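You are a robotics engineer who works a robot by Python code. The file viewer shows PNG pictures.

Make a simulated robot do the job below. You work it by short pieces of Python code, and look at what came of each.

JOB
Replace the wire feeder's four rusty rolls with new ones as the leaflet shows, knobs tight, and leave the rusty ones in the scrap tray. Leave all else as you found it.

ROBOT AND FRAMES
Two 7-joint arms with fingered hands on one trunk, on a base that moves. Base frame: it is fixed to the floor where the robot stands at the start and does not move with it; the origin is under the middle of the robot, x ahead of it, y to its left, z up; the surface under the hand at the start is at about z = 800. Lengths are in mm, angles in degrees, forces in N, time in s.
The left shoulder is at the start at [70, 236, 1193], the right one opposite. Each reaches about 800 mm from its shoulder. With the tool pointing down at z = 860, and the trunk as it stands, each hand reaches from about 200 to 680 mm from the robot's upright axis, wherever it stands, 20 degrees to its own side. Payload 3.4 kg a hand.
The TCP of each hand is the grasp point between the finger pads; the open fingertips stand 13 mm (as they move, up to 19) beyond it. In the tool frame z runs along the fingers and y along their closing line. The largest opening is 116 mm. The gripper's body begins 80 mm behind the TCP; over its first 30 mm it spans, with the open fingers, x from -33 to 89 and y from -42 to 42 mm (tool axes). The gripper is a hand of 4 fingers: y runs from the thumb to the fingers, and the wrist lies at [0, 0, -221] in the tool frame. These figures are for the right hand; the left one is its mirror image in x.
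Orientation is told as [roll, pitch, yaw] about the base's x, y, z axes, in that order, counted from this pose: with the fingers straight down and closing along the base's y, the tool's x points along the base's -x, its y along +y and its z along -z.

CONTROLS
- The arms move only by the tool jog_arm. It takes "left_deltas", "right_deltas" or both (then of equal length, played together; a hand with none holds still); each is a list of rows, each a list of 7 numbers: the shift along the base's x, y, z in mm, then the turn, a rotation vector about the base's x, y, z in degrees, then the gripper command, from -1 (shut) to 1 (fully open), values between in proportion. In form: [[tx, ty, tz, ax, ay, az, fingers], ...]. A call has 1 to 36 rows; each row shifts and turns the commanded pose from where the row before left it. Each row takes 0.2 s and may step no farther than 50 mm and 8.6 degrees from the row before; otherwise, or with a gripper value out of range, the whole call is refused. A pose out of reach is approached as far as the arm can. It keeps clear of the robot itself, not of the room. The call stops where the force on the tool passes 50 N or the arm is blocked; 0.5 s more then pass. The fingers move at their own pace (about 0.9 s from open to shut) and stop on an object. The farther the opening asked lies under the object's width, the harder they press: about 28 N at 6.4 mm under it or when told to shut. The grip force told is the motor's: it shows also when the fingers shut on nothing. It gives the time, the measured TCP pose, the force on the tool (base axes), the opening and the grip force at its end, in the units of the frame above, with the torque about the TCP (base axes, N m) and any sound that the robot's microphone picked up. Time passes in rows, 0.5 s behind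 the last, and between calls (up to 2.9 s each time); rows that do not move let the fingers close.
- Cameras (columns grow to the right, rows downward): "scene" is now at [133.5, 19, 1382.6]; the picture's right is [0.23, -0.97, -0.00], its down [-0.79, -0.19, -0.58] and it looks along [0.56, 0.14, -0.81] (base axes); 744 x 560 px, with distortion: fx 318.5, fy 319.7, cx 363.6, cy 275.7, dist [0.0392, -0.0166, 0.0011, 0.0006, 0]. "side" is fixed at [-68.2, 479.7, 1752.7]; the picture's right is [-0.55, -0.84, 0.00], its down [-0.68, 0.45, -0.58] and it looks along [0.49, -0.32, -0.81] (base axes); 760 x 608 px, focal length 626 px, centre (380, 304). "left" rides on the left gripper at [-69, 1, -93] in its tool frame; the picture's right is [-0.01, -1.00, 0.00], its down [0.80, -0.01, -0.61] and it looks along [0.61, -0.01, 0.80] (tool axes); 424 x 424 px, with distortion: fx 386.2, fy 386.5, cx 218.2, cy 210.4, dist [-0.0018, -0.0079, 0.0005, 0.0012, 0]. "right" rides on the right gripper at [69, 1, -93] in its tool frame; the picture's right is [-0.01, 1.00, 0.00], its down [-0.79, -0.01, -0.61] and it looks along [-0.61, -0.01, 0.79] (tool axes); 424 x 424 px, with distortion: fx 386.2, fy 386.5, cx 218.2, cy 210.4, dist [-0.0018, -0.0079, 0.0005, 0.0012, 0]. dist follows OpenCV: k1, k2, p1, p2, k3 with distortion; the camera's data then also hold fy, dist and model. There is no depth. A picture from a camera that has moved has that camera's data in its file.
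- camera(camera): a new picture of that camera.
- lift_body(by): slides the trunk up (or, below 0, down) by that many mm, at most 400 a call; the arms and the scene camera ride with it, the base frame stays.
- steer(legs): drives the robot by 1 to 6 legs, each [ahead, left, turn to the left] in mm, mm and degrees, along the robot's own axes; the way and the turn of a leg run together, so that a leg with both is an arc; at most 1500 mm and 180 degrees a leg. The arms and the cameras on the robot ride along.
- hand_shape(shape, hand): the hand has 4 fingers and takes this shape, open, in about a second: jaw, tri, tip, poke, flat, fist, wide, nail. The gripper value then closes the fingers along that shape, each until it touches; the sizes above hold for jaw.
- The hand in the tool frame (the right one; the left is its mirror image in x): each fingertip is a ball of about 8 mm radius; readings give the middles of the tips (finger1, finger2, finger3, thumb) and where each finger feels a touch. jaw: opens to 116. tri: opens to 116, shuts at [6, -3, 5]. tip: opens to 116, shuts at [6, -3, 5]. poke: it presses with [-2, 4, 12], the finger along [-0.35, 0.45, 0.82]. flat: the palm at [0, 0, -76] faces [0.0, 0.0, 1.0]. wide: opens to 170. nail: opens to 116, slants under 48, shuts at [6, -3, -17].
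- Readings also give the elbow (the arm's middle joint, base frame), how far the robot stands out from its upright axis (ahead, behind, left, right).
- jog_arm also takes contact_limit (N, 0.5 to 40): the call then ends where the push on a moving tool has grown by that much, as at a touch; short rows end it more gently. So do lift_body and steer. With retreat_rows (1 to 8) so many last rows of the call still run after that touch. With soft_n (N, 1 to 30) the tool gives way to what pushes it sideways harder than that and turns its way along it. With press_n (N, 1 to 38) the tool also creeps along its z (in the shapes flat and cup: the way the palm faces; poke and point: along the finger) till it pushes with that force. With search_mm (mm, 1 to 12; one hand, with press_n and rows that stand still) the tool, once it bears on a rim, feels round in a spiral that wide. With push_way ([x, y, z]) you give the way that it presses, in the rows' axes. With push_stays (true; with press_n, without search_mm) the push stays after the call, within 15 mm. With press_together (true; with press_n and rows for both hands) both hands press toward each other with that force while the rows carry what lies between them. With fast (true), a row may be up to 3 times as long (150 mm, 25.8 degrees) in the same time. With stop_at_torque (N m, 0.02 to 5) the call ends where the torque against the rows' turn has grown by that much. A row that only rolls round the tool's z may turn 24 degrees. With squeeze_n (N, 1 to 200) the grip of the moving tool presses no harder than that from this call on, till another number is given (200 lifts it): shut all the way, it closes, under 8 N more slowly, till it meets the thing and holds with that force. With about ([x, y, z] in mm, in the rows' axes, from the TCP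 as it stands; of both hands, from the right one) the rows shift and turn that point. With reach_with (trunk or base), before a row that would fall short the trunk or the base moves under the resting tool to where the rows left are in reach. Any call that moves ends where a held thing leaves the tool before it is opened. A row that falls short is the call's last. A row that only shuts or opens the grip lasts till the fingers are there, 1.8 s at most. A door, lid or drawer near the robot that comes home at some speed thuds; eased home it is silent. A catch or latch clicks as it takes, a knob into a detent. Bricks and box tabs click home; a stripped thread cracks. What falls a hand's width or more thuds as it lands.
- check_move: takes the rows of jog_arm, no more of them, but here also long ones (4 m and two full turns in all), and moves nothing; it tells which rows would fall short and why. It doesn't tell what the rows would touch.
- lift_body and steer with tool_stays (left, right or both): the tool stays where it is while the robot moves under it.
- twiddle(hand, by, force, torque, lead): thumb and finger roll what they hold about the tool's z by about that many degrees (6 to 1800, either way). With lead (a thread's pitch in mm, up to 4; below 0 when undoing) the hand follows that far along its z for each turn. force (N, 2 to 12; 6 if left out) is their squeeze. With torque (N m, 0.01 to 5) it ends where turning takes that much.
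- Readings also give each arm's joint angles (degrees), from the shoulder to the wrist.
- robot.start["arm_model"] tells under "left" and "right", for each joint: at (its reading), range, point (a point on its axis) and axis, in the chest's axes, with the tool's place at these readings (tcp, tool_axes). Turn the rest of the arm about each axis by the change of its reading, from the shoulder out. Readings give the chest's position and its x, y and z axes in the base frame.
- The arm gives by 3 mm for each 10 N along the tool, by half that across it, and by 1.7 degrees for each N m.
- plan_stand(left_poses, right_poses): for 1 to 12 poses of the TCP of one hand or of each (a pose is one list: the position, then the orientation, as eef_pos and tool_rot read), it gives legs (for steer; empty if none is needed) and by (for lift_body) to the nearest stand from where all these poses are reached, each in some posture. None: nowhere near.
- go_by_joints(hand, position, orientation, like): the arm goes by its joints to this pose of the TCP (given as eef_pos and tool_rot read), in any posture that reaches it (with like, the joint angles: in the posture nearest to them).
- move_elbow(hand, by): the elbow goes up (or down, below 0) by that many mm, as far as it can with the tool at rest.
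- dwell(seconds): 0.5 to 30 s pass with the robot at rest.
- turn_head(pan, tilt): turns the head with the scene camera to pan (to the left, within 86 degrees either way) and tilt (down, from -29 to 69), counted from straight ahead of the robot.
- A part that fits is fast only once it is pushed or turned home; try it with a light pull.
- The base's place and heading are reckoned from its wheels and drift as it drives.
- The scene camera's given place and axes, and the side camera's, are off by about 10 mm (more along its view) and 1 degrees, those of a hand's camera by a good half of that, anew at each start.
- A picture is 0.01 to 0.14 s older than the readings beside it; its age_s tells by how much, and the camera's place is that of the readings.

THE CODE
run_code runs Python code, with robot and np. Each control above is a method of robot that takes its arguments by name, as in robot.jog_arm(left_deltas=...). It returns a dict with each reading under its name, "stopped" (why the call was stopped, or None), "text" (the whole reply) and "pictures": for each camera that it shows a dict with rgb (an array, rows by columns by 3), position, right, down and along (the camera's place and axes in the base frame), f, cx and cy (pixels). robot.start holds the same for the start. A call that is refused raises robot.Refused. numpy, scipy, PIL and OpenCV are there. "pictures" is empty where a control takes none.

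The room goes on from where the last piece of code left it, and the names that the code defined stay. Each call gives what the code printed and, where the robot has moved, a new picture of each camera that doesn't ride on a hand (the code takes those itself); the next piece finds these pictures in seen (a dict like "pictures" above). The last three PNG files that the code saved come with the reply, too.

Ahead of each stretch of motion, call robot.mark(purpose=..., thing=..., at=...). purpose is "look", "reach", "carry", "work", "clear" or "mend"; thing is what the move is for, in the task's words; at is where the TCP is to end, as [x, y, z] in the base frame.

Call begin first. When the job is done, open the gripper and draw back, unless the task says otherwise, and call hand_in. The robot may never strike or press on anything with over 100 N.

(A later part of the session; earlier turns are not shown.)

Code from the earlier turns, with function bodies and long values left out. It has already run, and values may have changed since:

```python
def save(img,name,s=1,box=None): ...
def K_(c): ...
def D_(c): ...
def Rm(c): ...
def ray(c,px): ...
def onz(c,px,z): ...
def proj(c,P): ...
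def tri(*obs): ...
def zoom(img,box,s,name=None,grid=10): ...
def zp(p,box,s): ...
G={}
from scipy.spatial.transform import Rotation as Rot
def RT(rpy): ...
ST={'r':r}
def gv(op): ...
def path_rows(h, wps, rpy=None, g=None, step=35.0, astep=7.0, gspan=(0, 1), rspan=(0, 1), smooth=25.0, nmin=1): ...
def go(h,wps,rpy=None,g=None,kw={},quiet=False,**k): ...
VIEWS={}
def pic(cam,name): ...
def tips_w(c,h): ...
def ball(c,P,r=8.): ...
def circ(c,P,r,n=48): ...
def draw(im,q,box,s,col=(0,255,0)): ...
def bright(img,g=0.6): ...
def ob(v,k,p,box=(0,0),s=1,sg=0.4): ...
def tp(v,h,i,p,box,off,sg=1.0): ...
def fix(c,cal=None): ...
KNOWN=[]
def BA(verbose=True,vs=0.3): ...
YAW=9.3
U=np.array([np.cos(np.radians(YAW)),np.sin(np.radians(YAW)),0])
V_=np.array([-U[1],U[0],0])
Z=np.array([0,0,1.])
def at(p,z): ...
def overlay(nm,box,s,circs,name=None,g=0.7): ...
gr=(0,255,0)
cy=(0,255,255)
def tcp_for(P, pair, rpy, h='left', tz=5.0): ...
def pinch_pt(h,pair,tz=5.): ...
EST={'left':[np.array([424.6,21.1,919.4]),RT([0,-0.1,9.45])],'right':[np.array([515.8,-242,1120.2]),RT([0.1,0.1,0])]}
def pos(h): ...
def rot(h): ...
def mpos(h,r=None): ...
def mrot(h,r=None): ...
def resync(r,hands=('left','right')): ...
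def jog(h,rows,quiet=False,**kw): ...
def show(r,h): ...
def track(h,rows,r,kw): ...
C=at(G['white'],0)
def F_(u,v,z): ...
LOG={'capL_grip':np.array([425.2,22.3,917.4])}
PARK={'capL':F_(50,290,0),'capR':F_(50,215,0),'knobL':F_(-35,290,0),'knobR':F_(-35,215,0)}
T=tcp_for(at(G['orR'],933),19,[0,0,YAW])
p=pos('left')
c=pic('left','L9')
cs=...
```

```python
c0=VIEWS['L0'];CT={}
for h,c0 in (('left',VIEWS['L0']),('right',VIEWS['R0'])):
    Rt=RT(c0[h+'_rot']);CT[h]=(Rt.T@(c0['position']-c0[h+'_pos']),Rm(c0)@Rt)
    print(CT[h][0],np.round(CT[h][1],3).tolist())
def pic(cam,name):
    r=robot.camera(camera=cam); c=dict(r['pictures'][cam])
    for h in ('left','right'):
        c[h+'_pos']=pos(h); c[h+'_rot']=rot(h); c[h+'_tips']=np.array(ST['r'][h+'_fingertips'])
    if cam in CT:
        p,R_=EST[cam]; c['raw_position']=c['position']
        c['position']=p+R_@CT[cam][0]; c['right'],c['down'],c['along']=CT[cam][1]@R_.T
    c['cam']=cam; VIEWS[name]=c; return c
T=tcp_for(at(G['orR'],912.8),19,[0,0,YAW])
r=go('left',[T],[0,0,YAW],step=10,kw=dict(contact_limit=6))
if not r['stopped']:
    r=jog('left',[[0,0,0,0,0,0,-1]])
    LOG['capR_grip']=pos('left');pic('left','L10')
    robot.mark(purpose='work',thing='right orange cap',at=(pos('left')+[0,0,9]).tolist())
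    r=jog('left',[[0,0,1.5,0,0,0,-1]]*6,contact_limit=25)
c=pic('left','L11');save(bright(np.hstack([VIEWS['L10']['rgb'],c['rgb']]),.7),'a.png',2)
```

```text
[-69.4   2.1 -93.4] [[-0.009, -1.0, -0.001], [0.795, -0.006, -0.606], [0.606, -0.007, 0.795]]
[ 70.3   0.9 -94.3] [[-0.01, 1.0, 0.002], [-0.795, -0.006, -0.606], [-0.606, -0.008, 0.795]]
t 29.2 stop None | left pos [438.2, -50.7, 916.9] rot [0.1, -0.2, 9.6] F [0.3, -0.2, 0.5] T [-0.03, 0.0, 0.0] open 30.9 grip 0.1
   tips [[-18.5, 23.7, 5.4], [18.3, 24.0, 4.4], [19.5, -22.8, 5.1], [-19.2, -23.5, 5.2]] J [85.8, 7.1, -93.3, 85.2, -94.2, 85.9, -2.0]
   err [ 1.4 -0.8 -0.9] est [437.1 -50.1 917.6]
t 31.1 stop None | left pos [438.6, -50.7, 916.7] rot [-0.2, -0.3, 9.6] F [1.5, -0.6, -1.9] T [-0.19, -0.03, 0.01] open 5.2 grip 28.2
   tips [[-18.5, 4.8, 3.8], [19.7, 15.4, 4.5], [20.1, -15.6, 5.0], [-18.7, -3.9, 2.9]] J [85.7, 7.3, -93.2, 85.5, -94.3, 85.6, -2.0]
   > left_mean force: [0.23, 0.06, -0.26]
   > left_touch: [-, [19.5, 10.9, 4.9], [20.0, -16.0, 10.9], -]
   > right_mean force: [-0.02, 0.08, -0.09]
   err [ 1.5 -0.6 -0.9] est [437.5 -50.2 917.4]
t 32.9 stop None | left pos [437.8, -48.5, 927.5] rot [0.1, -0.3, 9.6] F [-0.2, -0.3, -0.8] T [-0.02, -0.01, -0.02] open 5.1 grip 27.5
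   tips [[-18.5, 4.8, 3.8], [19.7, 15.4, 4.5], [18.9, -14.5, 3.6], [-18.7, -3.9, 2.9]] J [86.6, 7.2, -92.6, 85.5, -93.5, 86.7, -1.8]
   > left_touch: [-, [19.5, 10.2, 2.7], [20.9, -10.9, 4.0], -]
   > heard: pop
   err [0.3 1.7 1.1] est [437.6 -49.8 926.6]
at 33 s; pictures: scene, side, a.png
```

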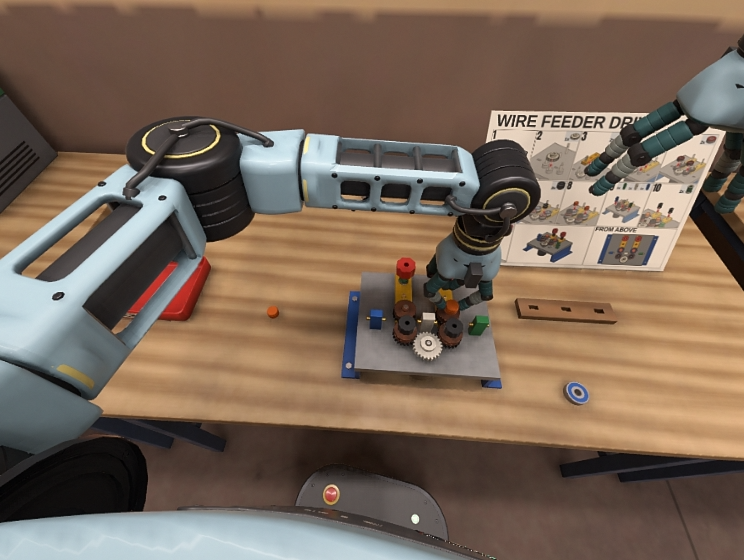

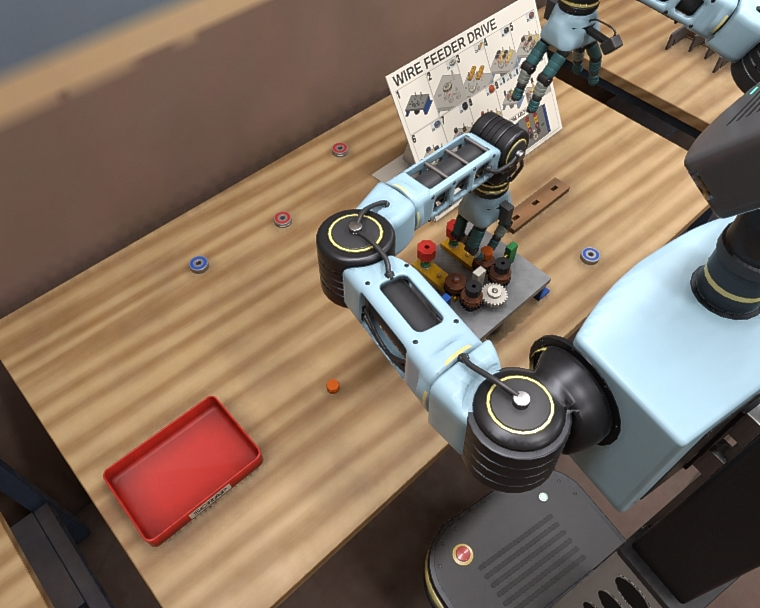

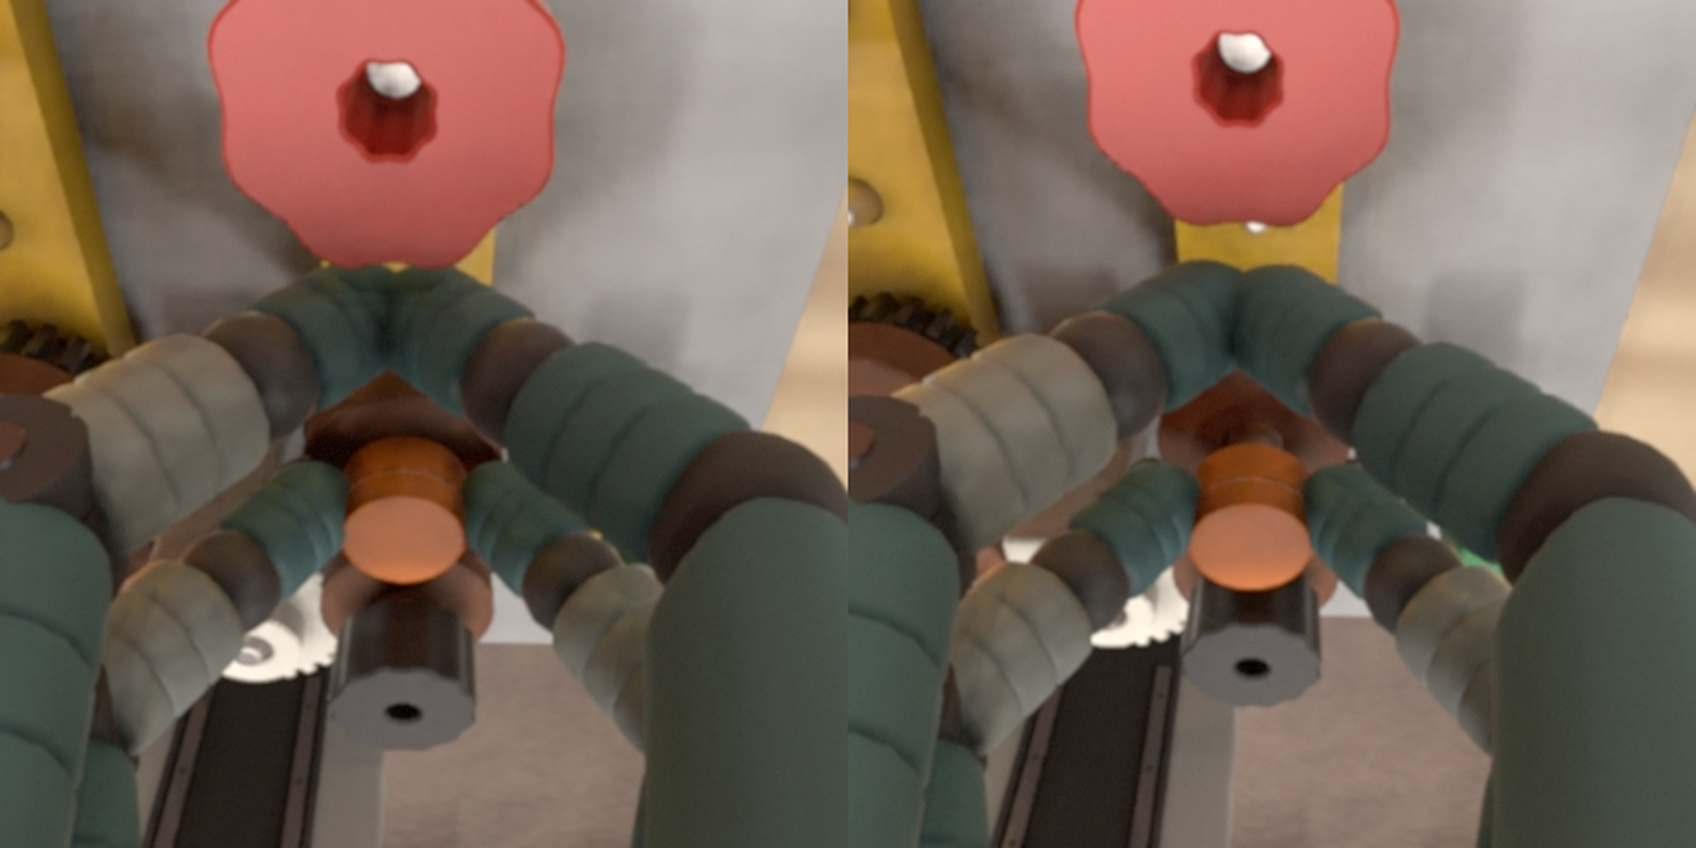

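```python
T=tcp_for(at(PARK['capR'],814),19,[0,0,YAW]);print(T)
robot.mark(purpose='carry',thing='right orange cap',at=(T-[0,0,5]).tolist())
p=pos('left')
r=go('left',[at(p,975),at(T,965),T],[0,0,YAW],step=32,smooth=35)
r=jog('left',[[0,0,-1.5,0,0,0,-1]]*7,contact_limit=3)
c=pic('left','L12');save(bright(c['rgb'],.7),'a.png',2)
pic('scene','S12');pic('side','D12')
zoom(VIEWS['S12']['rgb'],(365,285,495,370),10,'b.png')
for k in ('L0','L1','L2','L3','L4','L5','L6','L7','L8','L9'):
    c=VIEWS[k];Rt=RT(c['left_rot']);print(k,Rt.T@(c['position']-c['left_pos']))
```

```text
[427.4 202.8 819. ]
t 37.5 stop None | left pos [426.6, 203.5, 818.0] rot [0.4, 0.3, 9.2] F [0.0, 0.7, -0.3] T [0.03, -0.01, 0.0] open 5.1 grip 27.5
   tips [[-18.5, 4.8, 3.8], [19.7, 15.4, 4.5], [18.9, -14.5, 3.6], [-18.7, -3.9, 2.9]] J [73.4, 52.1, -97.8, 107.4, -106.6, 73.7, -22.5]
   > left_touch: [-, [19.7, 10.1, 3.3], [19.0, -9.9, 2.2], -]
   err [-0.8  0.7 -1. ] est [427.2 203.  818.8]
t 39.3 stop stopped in row 7 (left hand): the force on the tool changed by as much as was asked; the commanded pose now lies on the row's line, as far along as the tool got | left pos [427.2, 201.1, 812.9] rot [0.4, 0.3, 9.2] F [0.2, -0.7, 1.0] T [0.03, -0.02, -0.05] open 5.4 grip 27.3
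   tips [[-18.5, 4.8, 3.8], [19.7, 15.4, 4.5], [18.9, -14.5, 3.6], [-18.7, -3.9, 2.9]] J [74.3, 51.5, -99.6, 107.0, -106.4, 72.6, -21.9]
   > left_touch: [-, [20.3, 11.0, 3.1], [19.3, -10.2, 3.3], -]
   > stopped in row 7 (left hand): the force on the tool changed by as much as was asked; the commanded pose now lies on the row's line, as far along as the tool got
   err [ 0.  -1.9  4.6] est [427.2 202.5 812.9]
L0 [-69.4   2.1 -93.4]
L1 [-68.4  -0.3 -91.8]
L2 [-69.6   0.3 -94.7]
L3 [-68.8   0.7 -93.8]
L4 [-68.3   1.9 -93.6]
L5 [-69.8   2.3 -94.8]
L6 [-68.6  -0.5 -93.2]
L7 [-69.5   0.8 -92.5]
L8 [-68.5   1.  -91.9]
L9 [-70.    1.4 -93.7]
at 39 s; pictures: scene, side, a.png, b.png
```

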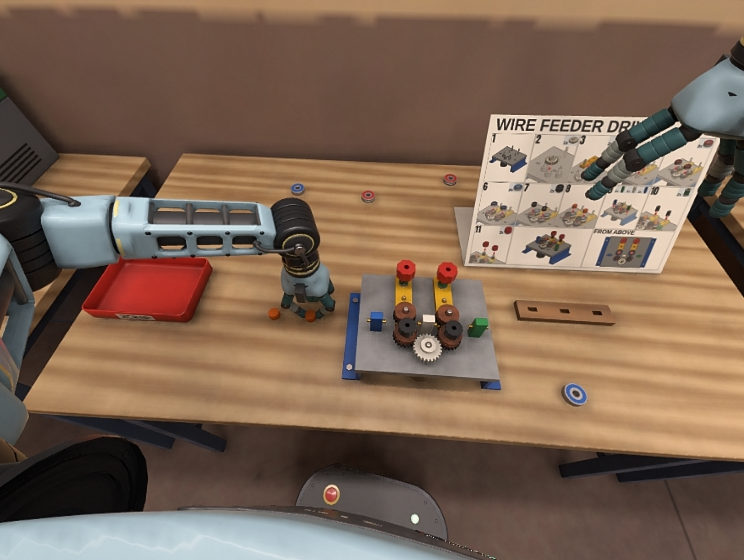

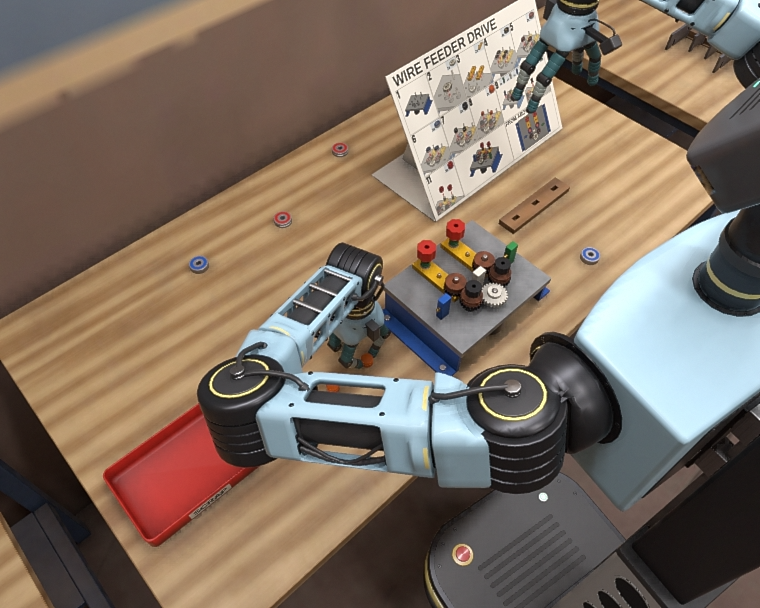

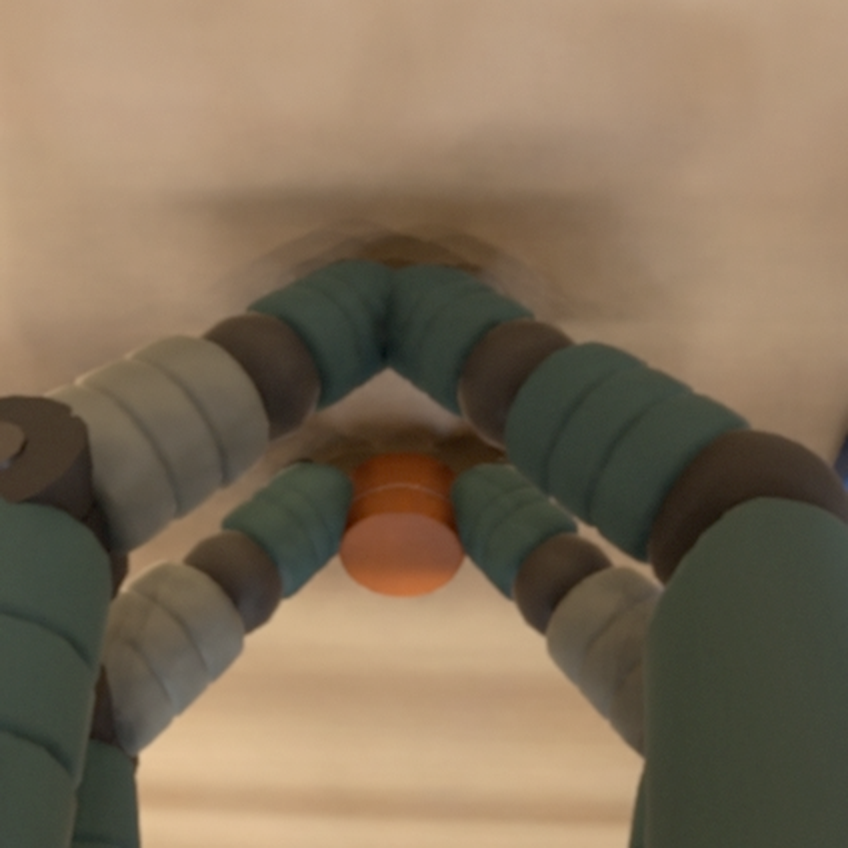

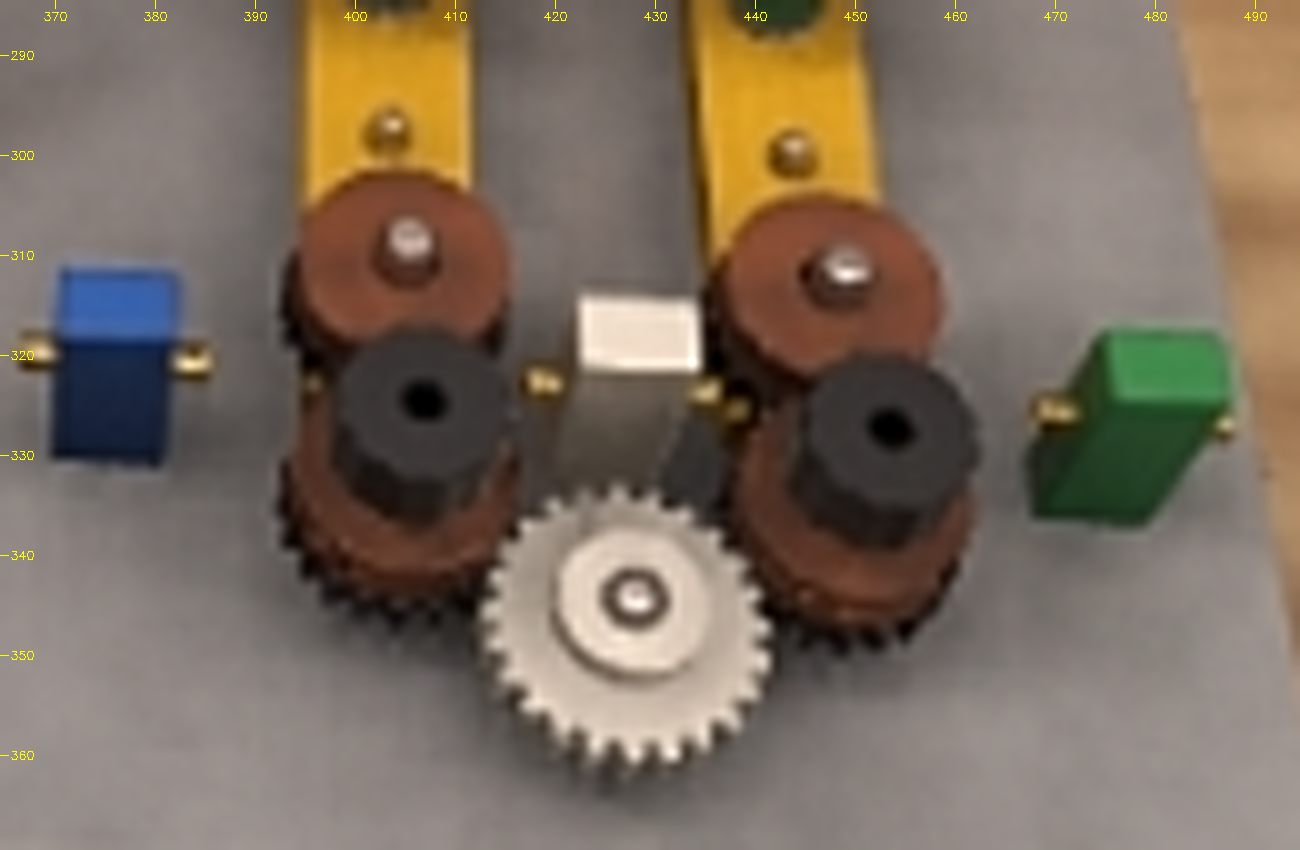

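```python
for k in ('L10','L11','L12'):
    c=VIEWS[k];Rt=RT(c['left_rot']);print(k,Rt.T@(c['raw_position']-c['left_pos']))
CT['left']=(np.array([-69.1,0.9,-93.3]),CT['left'][1]);CT['right']=(np.array([69.2,0.9,-93.4]),CT['right'][1])
LOG['capR_park']=pos('left')
robot.mark(purpose='clear',thing='right orange cap',at=(pos('left')+[0,0,25]).tolist())
r=jog('left',[[0,0,0,0,0,0,gv(31)]],quiet=True)
r=jog('left',[[0,0,10,0,0,0,gv(31)],[0,0,18,0,0,0,gv(31)]],quiet=True)
pic('left','L13')
TILT=12
rpy=[0,TILT,YAW-120]
T=tcp_for(at(G['bkL'],945),-19,rpy)
p=pos('left')
rows=path_rows('left',[at(p-20*V_,965),at(T+30*V_,985),T],rpy,gv(33),step=30,smooth=40,rspan=(0.12,0.97))
print(len(rows),robot.check_move(left_deltas=rows)['text'])
```

```text
L10 [-69.    2.5 -93.2]
L11 [-67.5   1.4 -92.5]
L12 [-69.4  -0.  -93.1]
24 every row is in reach
left fingertips at the last pose, as now bent (base frame): [[391.0, 4.0, 945.0], [405.0, 39.0, 953.0], [360.0, 55.0, 953.0], [347.0, 21.0, 945.0]]
at 42 s; pictures: scene, side
```

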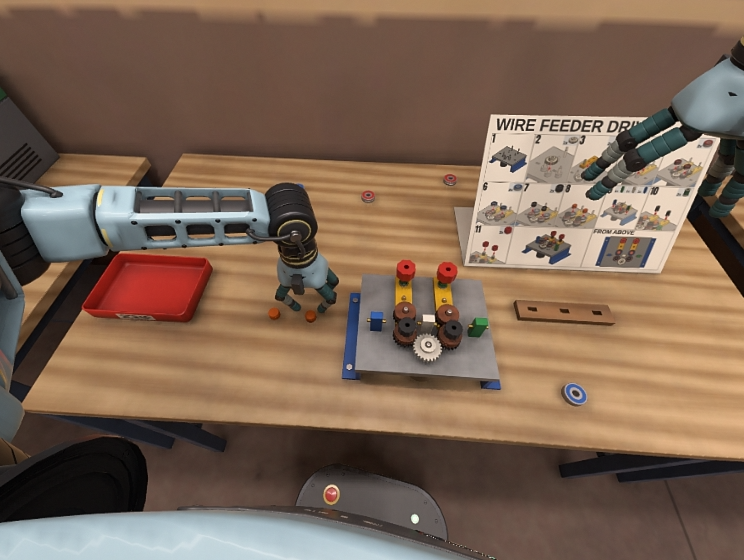

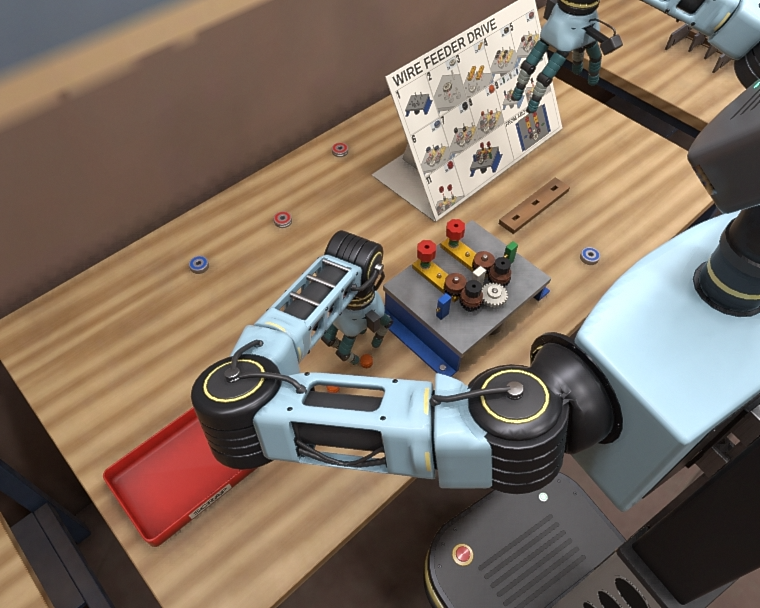

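```python
robot.mark(purpose='reach',thing='left black knob',at=(T-[0,0,23]).tolist())
r=jog('left',rows)
c=pic('left','L14')
cs=[]
for k in ('orL','orR'): cs+=[(at(G[k],912),3,gr),(at(G[k],904.5),17.5,cy)]
for k in ('bkL','bkR'): cs+=[(G[k],13,gr),(G[k],3,gr)]
overlay('L14',(0,0,424,424),4,cs,'a.png');
ab=pinch_pt('left',-19)-pos('left')
print(robot.check_move(left_deltas=[[0,0,-23,0,0,0,-1]]+[[0,0,0,0,0,8.4375,-1]]*32,about=ab.tolist())['text'])
```

```text
t 47.6 stop None | left pos [373.6, 29.1, 953.3] rot [0.1, 12.0, -110.5] F [-0.5, 0.7, 0.3] T [-0.01, 0.02, 0.0] open 32.1 grip 0.1
   tips [[-18.9, 24.1, 4.8], [19.3, 25.8, 4.9], [19.1, -25.6, 5.1], [-19.2, -24.1, 5.2]] J [90.7, 17.3, -94.4, 109.8, -94.7, 97.1, -108.1]
   err [-2.   0.6 -0.5] est [375.1  28.7 953.7]
every row is in reach
left fingertips at the last pose, as now bent (base frame): [[361.0, -10.0, 922.0], [395.0, -24.0, 930.0], [413.0, 23.0, 930.0], [377.0, 35.0, 922.0]]
at 48 s; pictures: scene, side, a.png
```

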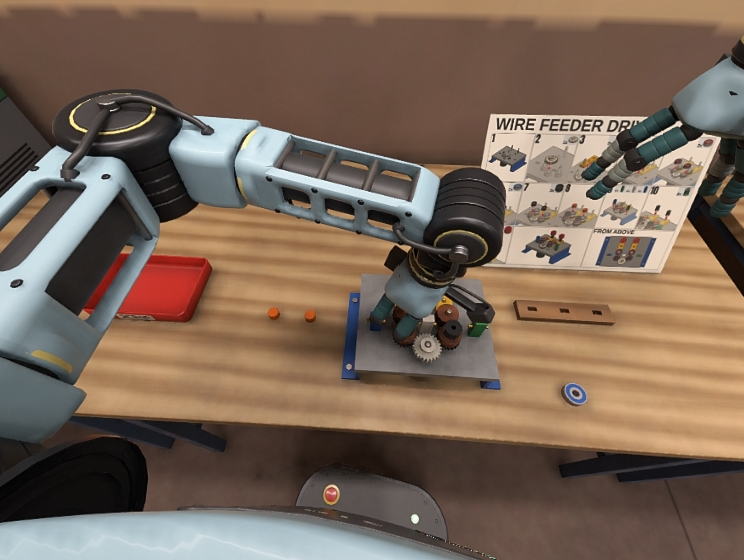

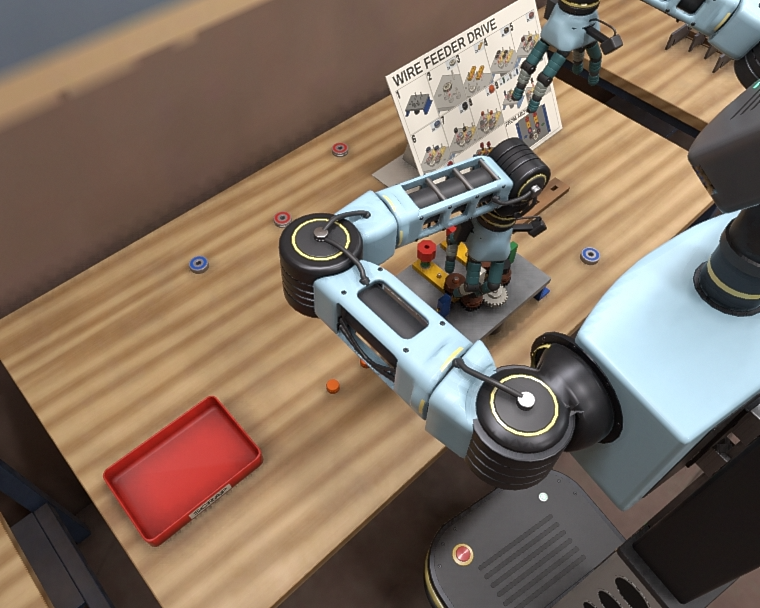

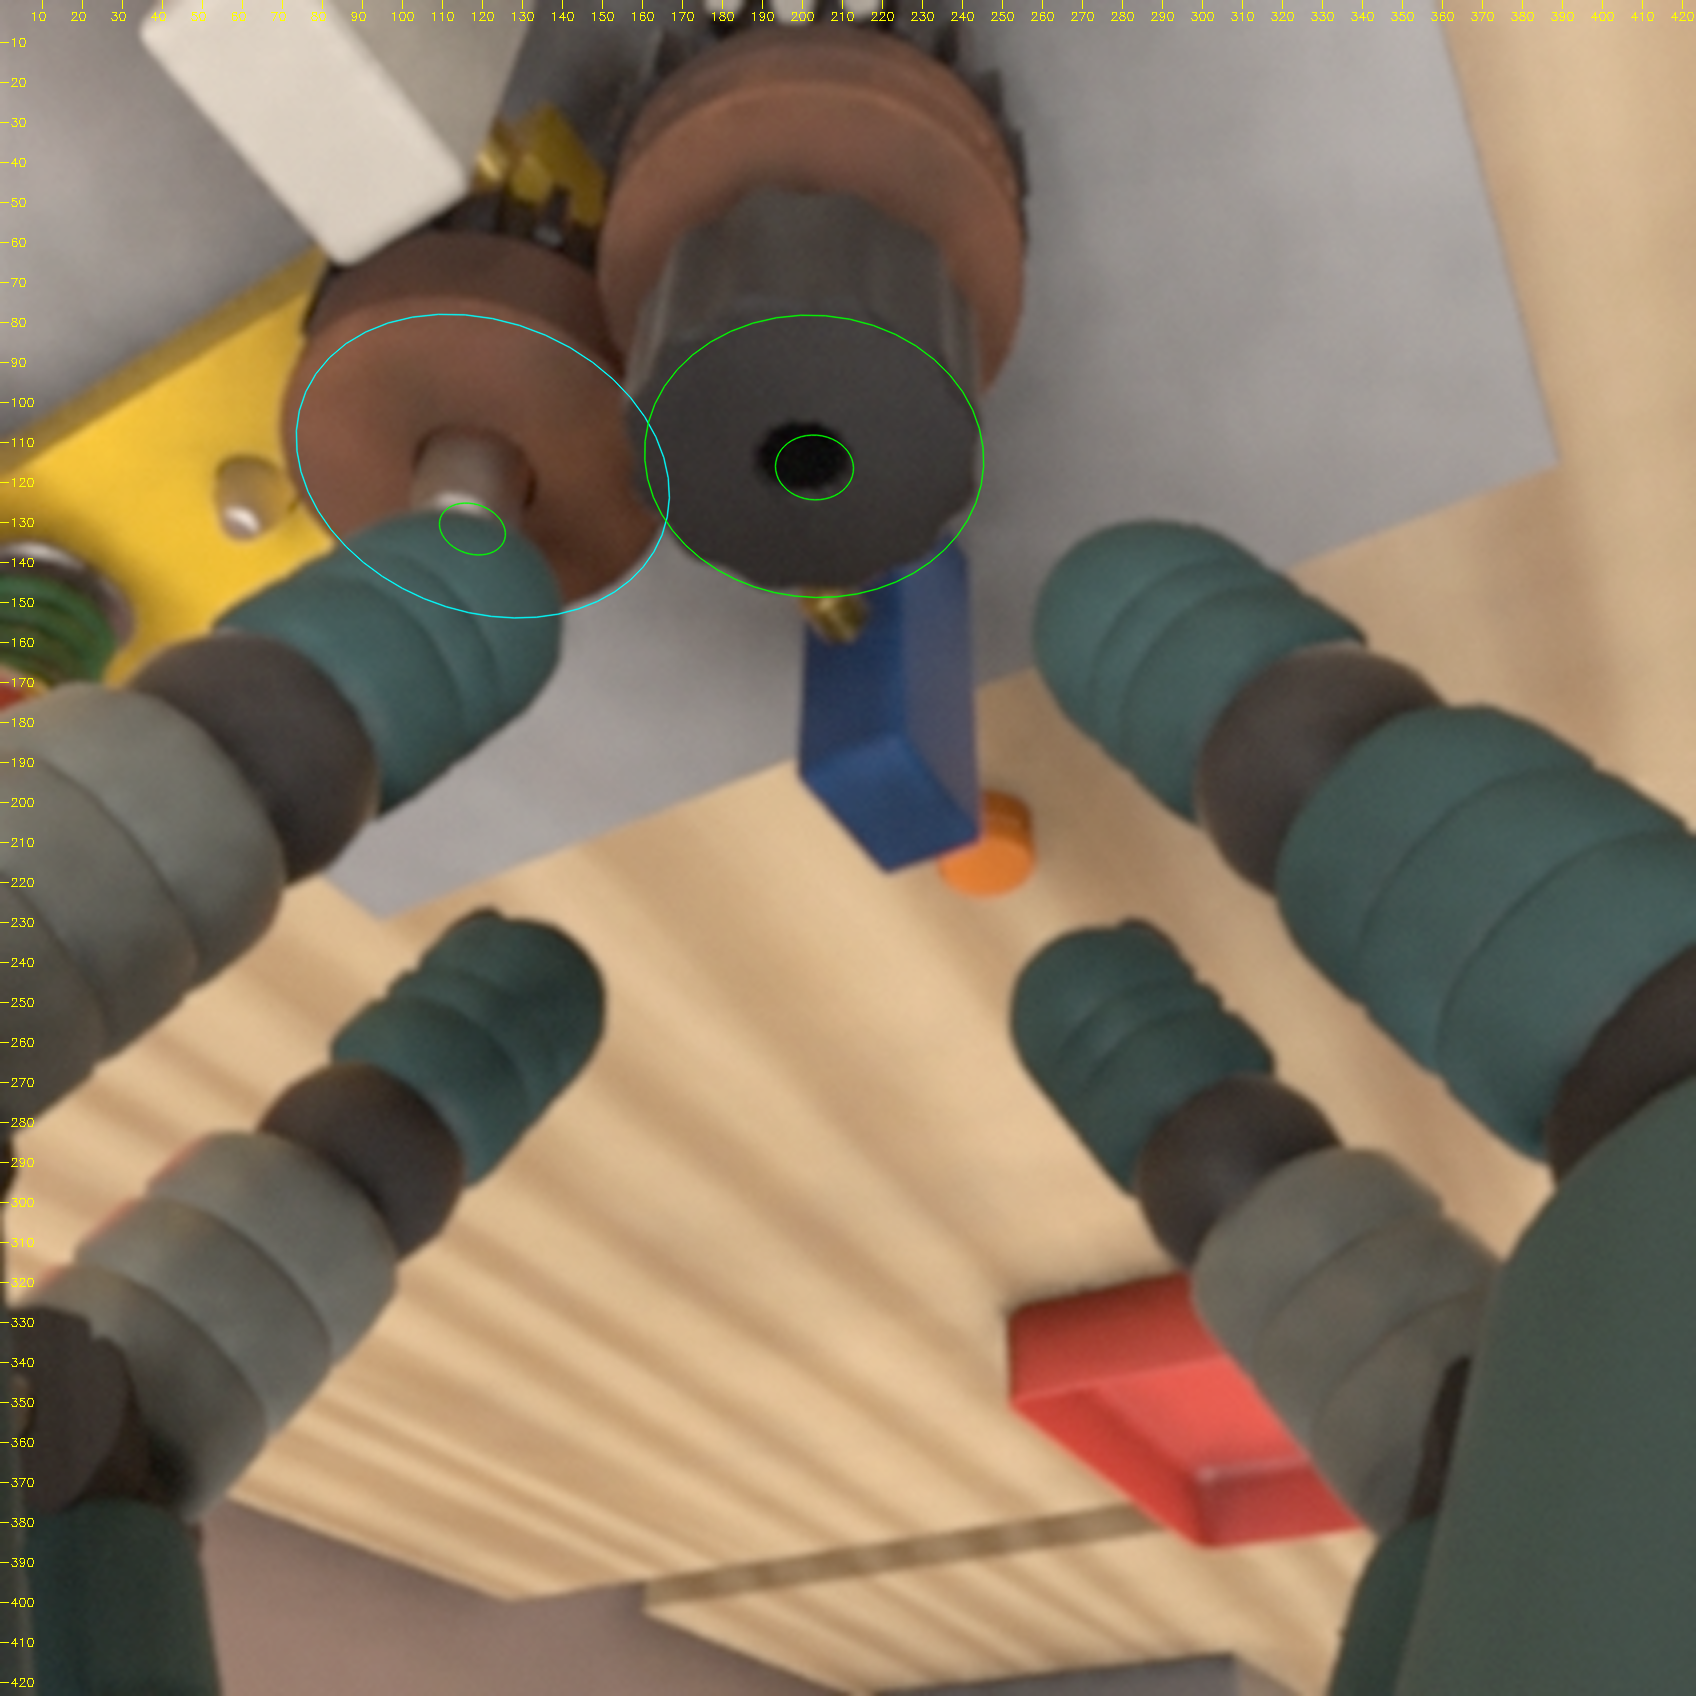

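```python
for k,p,sg in [('bkL',(800,455),.7),('cNL',(1560,463),.8),('cFL',(382,920),.8),('blue',(891,804),.8),('white',(302,113),1.5)]: ob('L14',k,p,(0,0),4,sg)
for k,p,sg in [('orR',(612,683),.8),('bkR',(612,931),.7),('redR',(595,93),1.2),('gear',(403,870),1.)]: ob('L9',k,p,(0,0),3,sg)
KNOWN.append(('orL',np.array([406.3,18.2,918.3]),[5,5,.7]))
BA(vs=0.55)
rpy=[0,TILT,YAW-120]
T=tcp_for(at(G['bkL'],921),-19,rpy)
r=go('left',[T],rpy,step=10,kw=dict(contact_limit=6))
def axis_torque(r,h,P):
    return (np.array(r[h+'_torque'])+np.cross((mpos(h,r)-P)/1000,r[h+'_force']))[2]
if not r['stopped']:
    r=jog('left',[[0,0,0,0,0,0,-1]])
    pic('left','L15');save(bright(VIEWS['L15']['rgb'],.7),'a.png',2)
```

```text
D0 {}
D1 {}
D2 {}
L0 {}
L1 {}
  tip ('L1', 'left', 3) [-0.7 -3.8]
L14 {}
L2 {}
L9 {}
R0 {}
S0 {}
S1 {}
cost 26.74135511665121 tz -1.1401770715384685 0.8195286684050109
scene [-10.35, 0.65, 4.8, 0.16, -0.55, -0.2] [1.53, 1.8, 1.32, 0.2, 0.18, 0.13]
side [2.5, 3.89, 6.5, 0.07, 0.26, -0.01] [3.16, 2.74, 2.53, 0.16, 0.18, 0.09]
left [4.88, -5.5, 1.4, 0.67, -0.1, 0.21] [0.54, 0.75, 0.79, 0.2, 0.16, 0.17]
right [-0.43, 0.16, -3.04, -0.06, 0.12, -0.57] [2.56, 2.46, 1.82, 0.34, 0.34, 0.33]
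bkL [369.4  12.  926.8] [0.4 0.3 0.7]
bkR [381.  -59.  926.7] [0.5 0.4 0.8]
blue [380.   62.5 917.5] [0.5 0.5 0.8]
bluebaseNL [373.2  70.9 870. ] [1.5 1.3 1.1]
boltFL [461.5 120.9 809.9] [0.8 0.6 1.3]
boltNL [323.3  98.3 809.9] [0.8 0.6 1.3]
cFL [487.5 112.2 869.9] [0.6 0.5 1. ]
cFR [ 525.5 -114.2  870. ] [1.  0.8 1.1]
cNL [300.7  80.9 870.2] [0.6 0.5 1. ]
cNR [ 338.1 -144.6  870. ] [0.8 0.8 1.1]
footFL [479.6 136.  804. ] [0.9 0.9 2.3]
footNR [ 348.2 -169.9  803.4] [3.7 4.2 8.4]
gear [356.5 -26.7 900.1] [0.5 0.4 0.9]
green [ 407.3 -103.3  917.6] [0.7 0.6 0.9]
h1 [ 520.2 -230.9  814.2] [1.4 1.2 2. ]
h2 [ 530.5 -292.4  814.2] [1.6 1.5 2.1]
h3 [ 541.  -353.5  814.1] [1.7 1.8 2.1]
k11a [ 638.1 -127.6  852.3] [1.5 1.  1.8]
k11b [ 638.2 -149.1  845.7] [1.6 1.  1.8]
leaf [606.  -94.6 806.3] [1.8 1.2 2.7]
leafR [ 682.8 -510.4  806.3] [3.  3.3 2.8]
nB1 [763.8 355.3 814.1] [2.6 1.4 2.5]
nB2 [ 366.6 -289.3  814.1] [1.2 1.9 2.5]
nR1 [780.7 164.5 814.2] [2.6 1.3 2.5]
nR2 [897.8 -42.3 814.2] [3.  1.6 2.5]
orL [406.2  18.2 918.4] [0.4 0.3 0.6]
orR [418.  -53.  918.3] [0.4 0.4 0.7]
pinL [443.   24.5 885.5] [1.  0.6 1.6]
pinR [454.4 -46.7 885.5] [1.1 0.8 1.6]
redL [476.5  30.2 932.9] [0.4 0.4 1. ]
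redR [488.  -40.9 932.8] [0.5 0.4 1. ]
white [394.  -20.6 917.7] [0.4 0.3 0.8]
t 49.0 stop None | left pos [376.3, 27.3, 929.5] rot [0.1, 12.0, -110.5] F [-0.6, 0.1, -0.1] T [-0.01, -0.01, 0.0] open 32.1 grip 0.1
   tips [[-18.9, 24.1, 4.8], [19.3, 25.8, 4.9], [19.1, -25.6, 5.1], [-19.2, -24.1, 5.2]] J [88.7, 16.8, -96.8, 108.8, -97.4, 95.0, -108.2]
   err [ 0.7 -1.1 -0.3] est [375.8  28.1 929.8]
t 50.3 stop None | left pos [376.1, 27.3, 929.5] rot [0.1, 12.0, -110.6] F [0.9, -0.4, 0.1] T [0.04, 0.02, -0.02] open 16.6 grip 0.2
   tips [[-19.5, 19.2, 5.2], [19.7, 6.3, 4.7], [17.9, -9.7, 5.4], [-18.5, -22.0, 4.7]] J [88.7, 16.9, -96.8, 108.9, -97.4, 94.9, -108.2]
   > left_mean force: [-0.24, -0.15, 0.18]
   > left_touch: [[-18.9, 13.1, 5.3], -, -, [-19.4, -15.4, 4.6]]
   > right_mean force: [0.09, 0.19, -0.1]
   err [ 0.3 -0.8 -0.3] est [375.8  27.9 929.7]
at 50 s; pictures: scene, side, a.png
```

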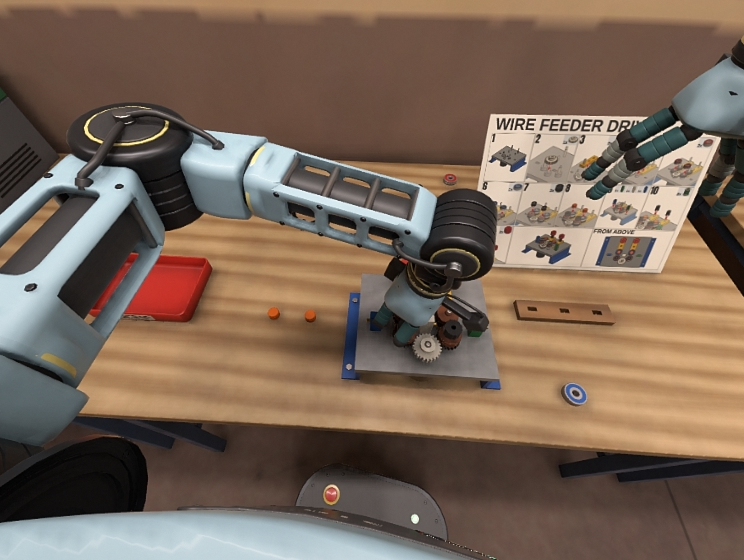

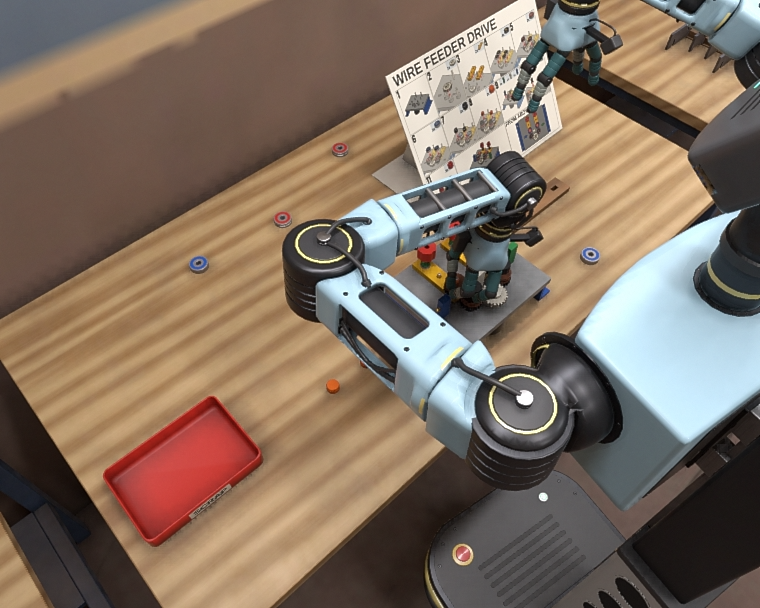

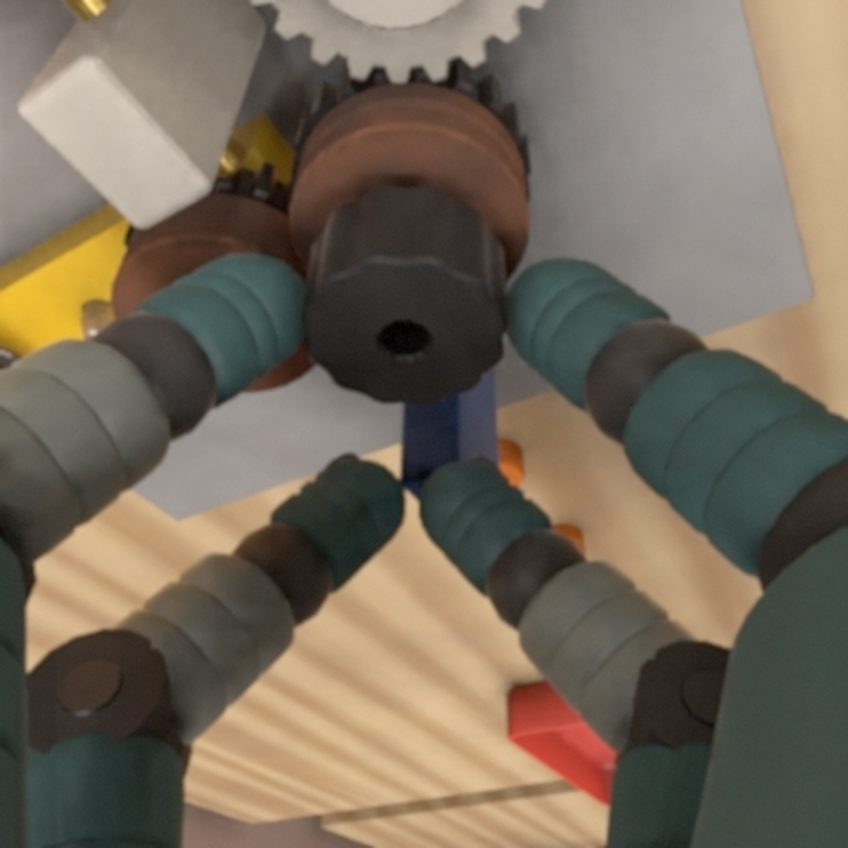

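```python
r=jog('left',[[0,0,0,0,0,0,-1]]*2)
pic('left','L15');save(bright(VIEWS['L15']['rgb'],.7),'a.png',2)
print(r['text'])
```

```text
t 51.1 stop None | left pos [375.6, 28.6, 929.8] rot [0.2, 12.1, -110.5] F [0.1, 2.7, -0.5] T [0.05, -0.07, -0.04] open 15.7 grip 27.6
   tips [[-18.5, 17.6, 3.7], [19.1, 4.4, 3.8], [19.5, -4.8, 4.8], [-18.7, -19.2, 3.1]] J [88.7, 16.9, -96.9, 109.0, -97.6, 94.9, -108.1]
   > left_mean force: [-0.03, 0.93, 0.28]
   > left_touch: [[-19.3, 12.5, 3.6], -, -, [-19.8, -15.2, 2.6]]
   > right_mean force: [0.17, -0.05, 0.14]
   err [-0.2  0.7  0.1] est [375.8  28.1 929.7]
clock: 51.1
left_eef_pos: [375.6, 28.6, 929.8]
left_tool_rot: [0.2, 12.1, -110.5]
left_force: [0.1, 2.7, -0.5]
left_mean force: [-0.03, 0.93, 0.28]
left_torque: [0.05, -0.07, -0.04]
left_opening: 15.7
left_gripper_force: 27.6
left_shape: tip
left_fingertips: [[-18.5, 17.6, 3.7], [19.1, 4.4, 3.8], [19.5, -4.8, 4.8], [-18.7, -19.2, 3.1]]
left_touch: [[-19.3, 12.5, 3.6], -, -, [-19.8, -15.2, 2.6]]
left_joint angles: [88.7, 16.9, -96.9, 109.0, -97.6, 94.9, -108.1]
left_elbow: [341.0, 287.8, 1181.5]
right_eef_pos: [516.3, -241.9, 1121.0]
right_tool_rot: [0.1, 0.1, 0.0]
right_force: [-0.3, -0.3, 0.7]
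right_mean force: [0.17, -0.05, 0.14]
right_torque: [-0.02, 0.0, 0.01]
right_opening: 116.0
right_gripper_force: 0.1
right_shape: jaw
right_fingertips: [[18.9, 65.7, 4.6], [-18.6, 65.7, 4.6], [-18.4, -66.0, 5.4], [19.6, -66.5, 4.9]]
right_joint angles: [101.7, 44.8, -79.8, 84.3, -83.2, 109.1, 131.3]
right_elbow: [277.9, -411.2, 1239.9]
left joints allow a turn about the tool's z of: [60.0, -280.0]
trunk travel left (down, up): [-700.0, 240.0]
robot x, y, heading: [0.1, 0.2, 0.0]
stands out: [566.0, 263.0, 342.0, 479.0]
chest position: [4.0, -0.7, 1192.4]
chest axes: [[1.0, 0.0002, -0.0032], [-0.0002, 1.0, 0.0002], [0.0032, -0.0002, 1.0]]
head pan, tilt: [13.4, 54.4]
at 51 s; pictures: scene, side, a.png
```

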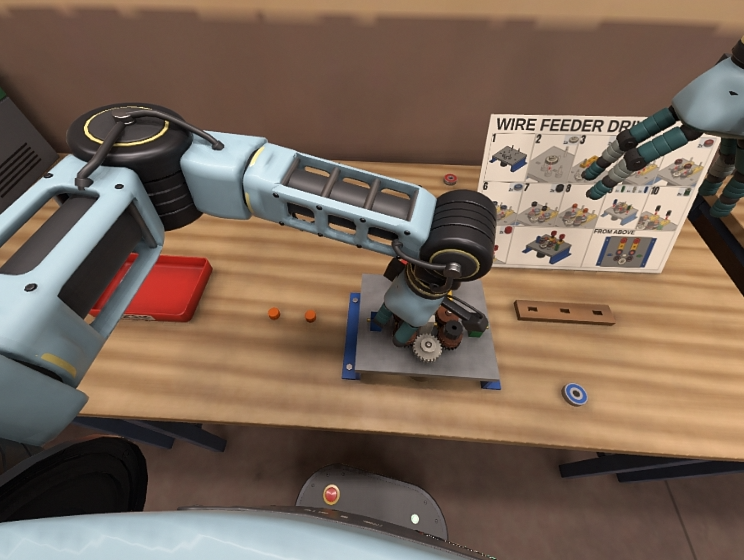

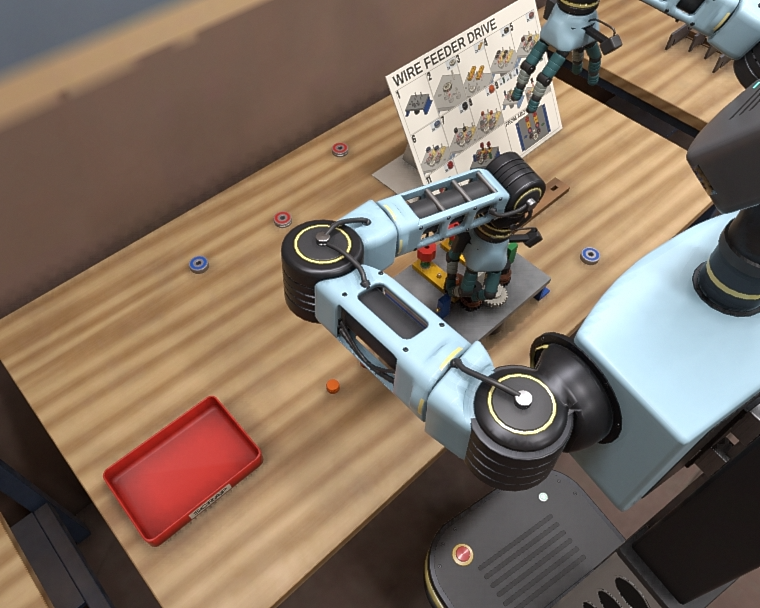

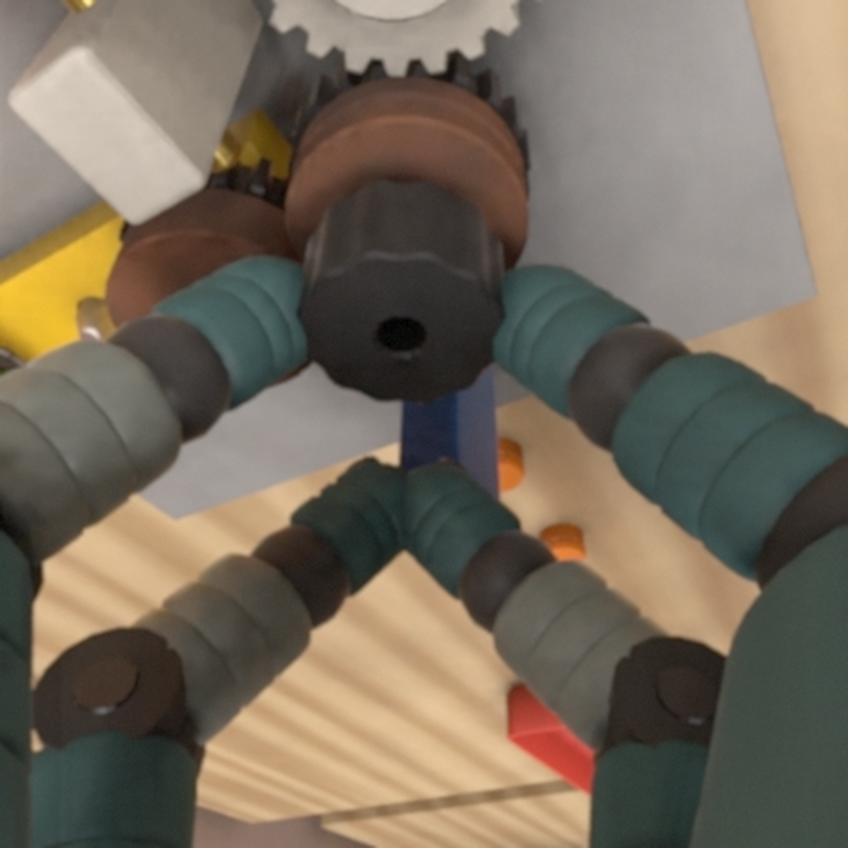

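```python
def turn(h,P,deg,n,g,dz=0.,pre=[],post=[],**kw):
    ab=at(P,pinch_pt(h,0)[2]-4)-pos(h)
    rows=list(pre)+[[0,0,dz/n,0,0,deg/n,g]]*n+list(post)
    r=jog(h,rows,about=ab.tolist(),**kw)
    if not kw.get('quiet'): print('   axis torque %.2f'%axis_torque(r,h,at(P,921)),'yaw rel %.1f'%(rot(h)[2]-YAW))
    return r
KL=at(G['bkL'],921)
robot.mark(purpose='work',thing='left black knob',at=pos('left').tolist())
r=turn('left',KL,18,6,-1,stop_at_torque=0.2)
pic('left','L16');save(bright(VIEWS['L16']['rgb'],.7),'a.png',2)
```

```text
t 52.7 stop stopped in row 6 (left hand): the torque grew by the amount asked; the commanded pose is now the measured one | left pos [372.9, 28.8, 929.5] rot [-0.2, 12.2, -99.6] F [0.8, 0.0, 1.0] T [0.0, -0.04, -0.11] open 16.2 grip 28.5
   tips [[-18.8, 17.1, 4.2], [19.1, 4.4, 3.8], [19.5, -4.8, 4.8], [-18.7, -19.2, 3.1]] J [87.9, 16.3, -96.2, 107.4, -95.8, 96.2, -98.3]
   > left_touch: [[-18.9, 12.9, 3.4], -, -, [-17.1, -14.2, 3.2]]
   > stopped in row 6 (left hand): the torque grew by the amount asked; the commanded pose is now the measured one
   err [ 2.4 -0.5 -0.2] est [371.1  29.2 929.5]
   axis torque -0.12 yaw rel -108.9
at 53 s; pictures: scene, side, a.png
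```

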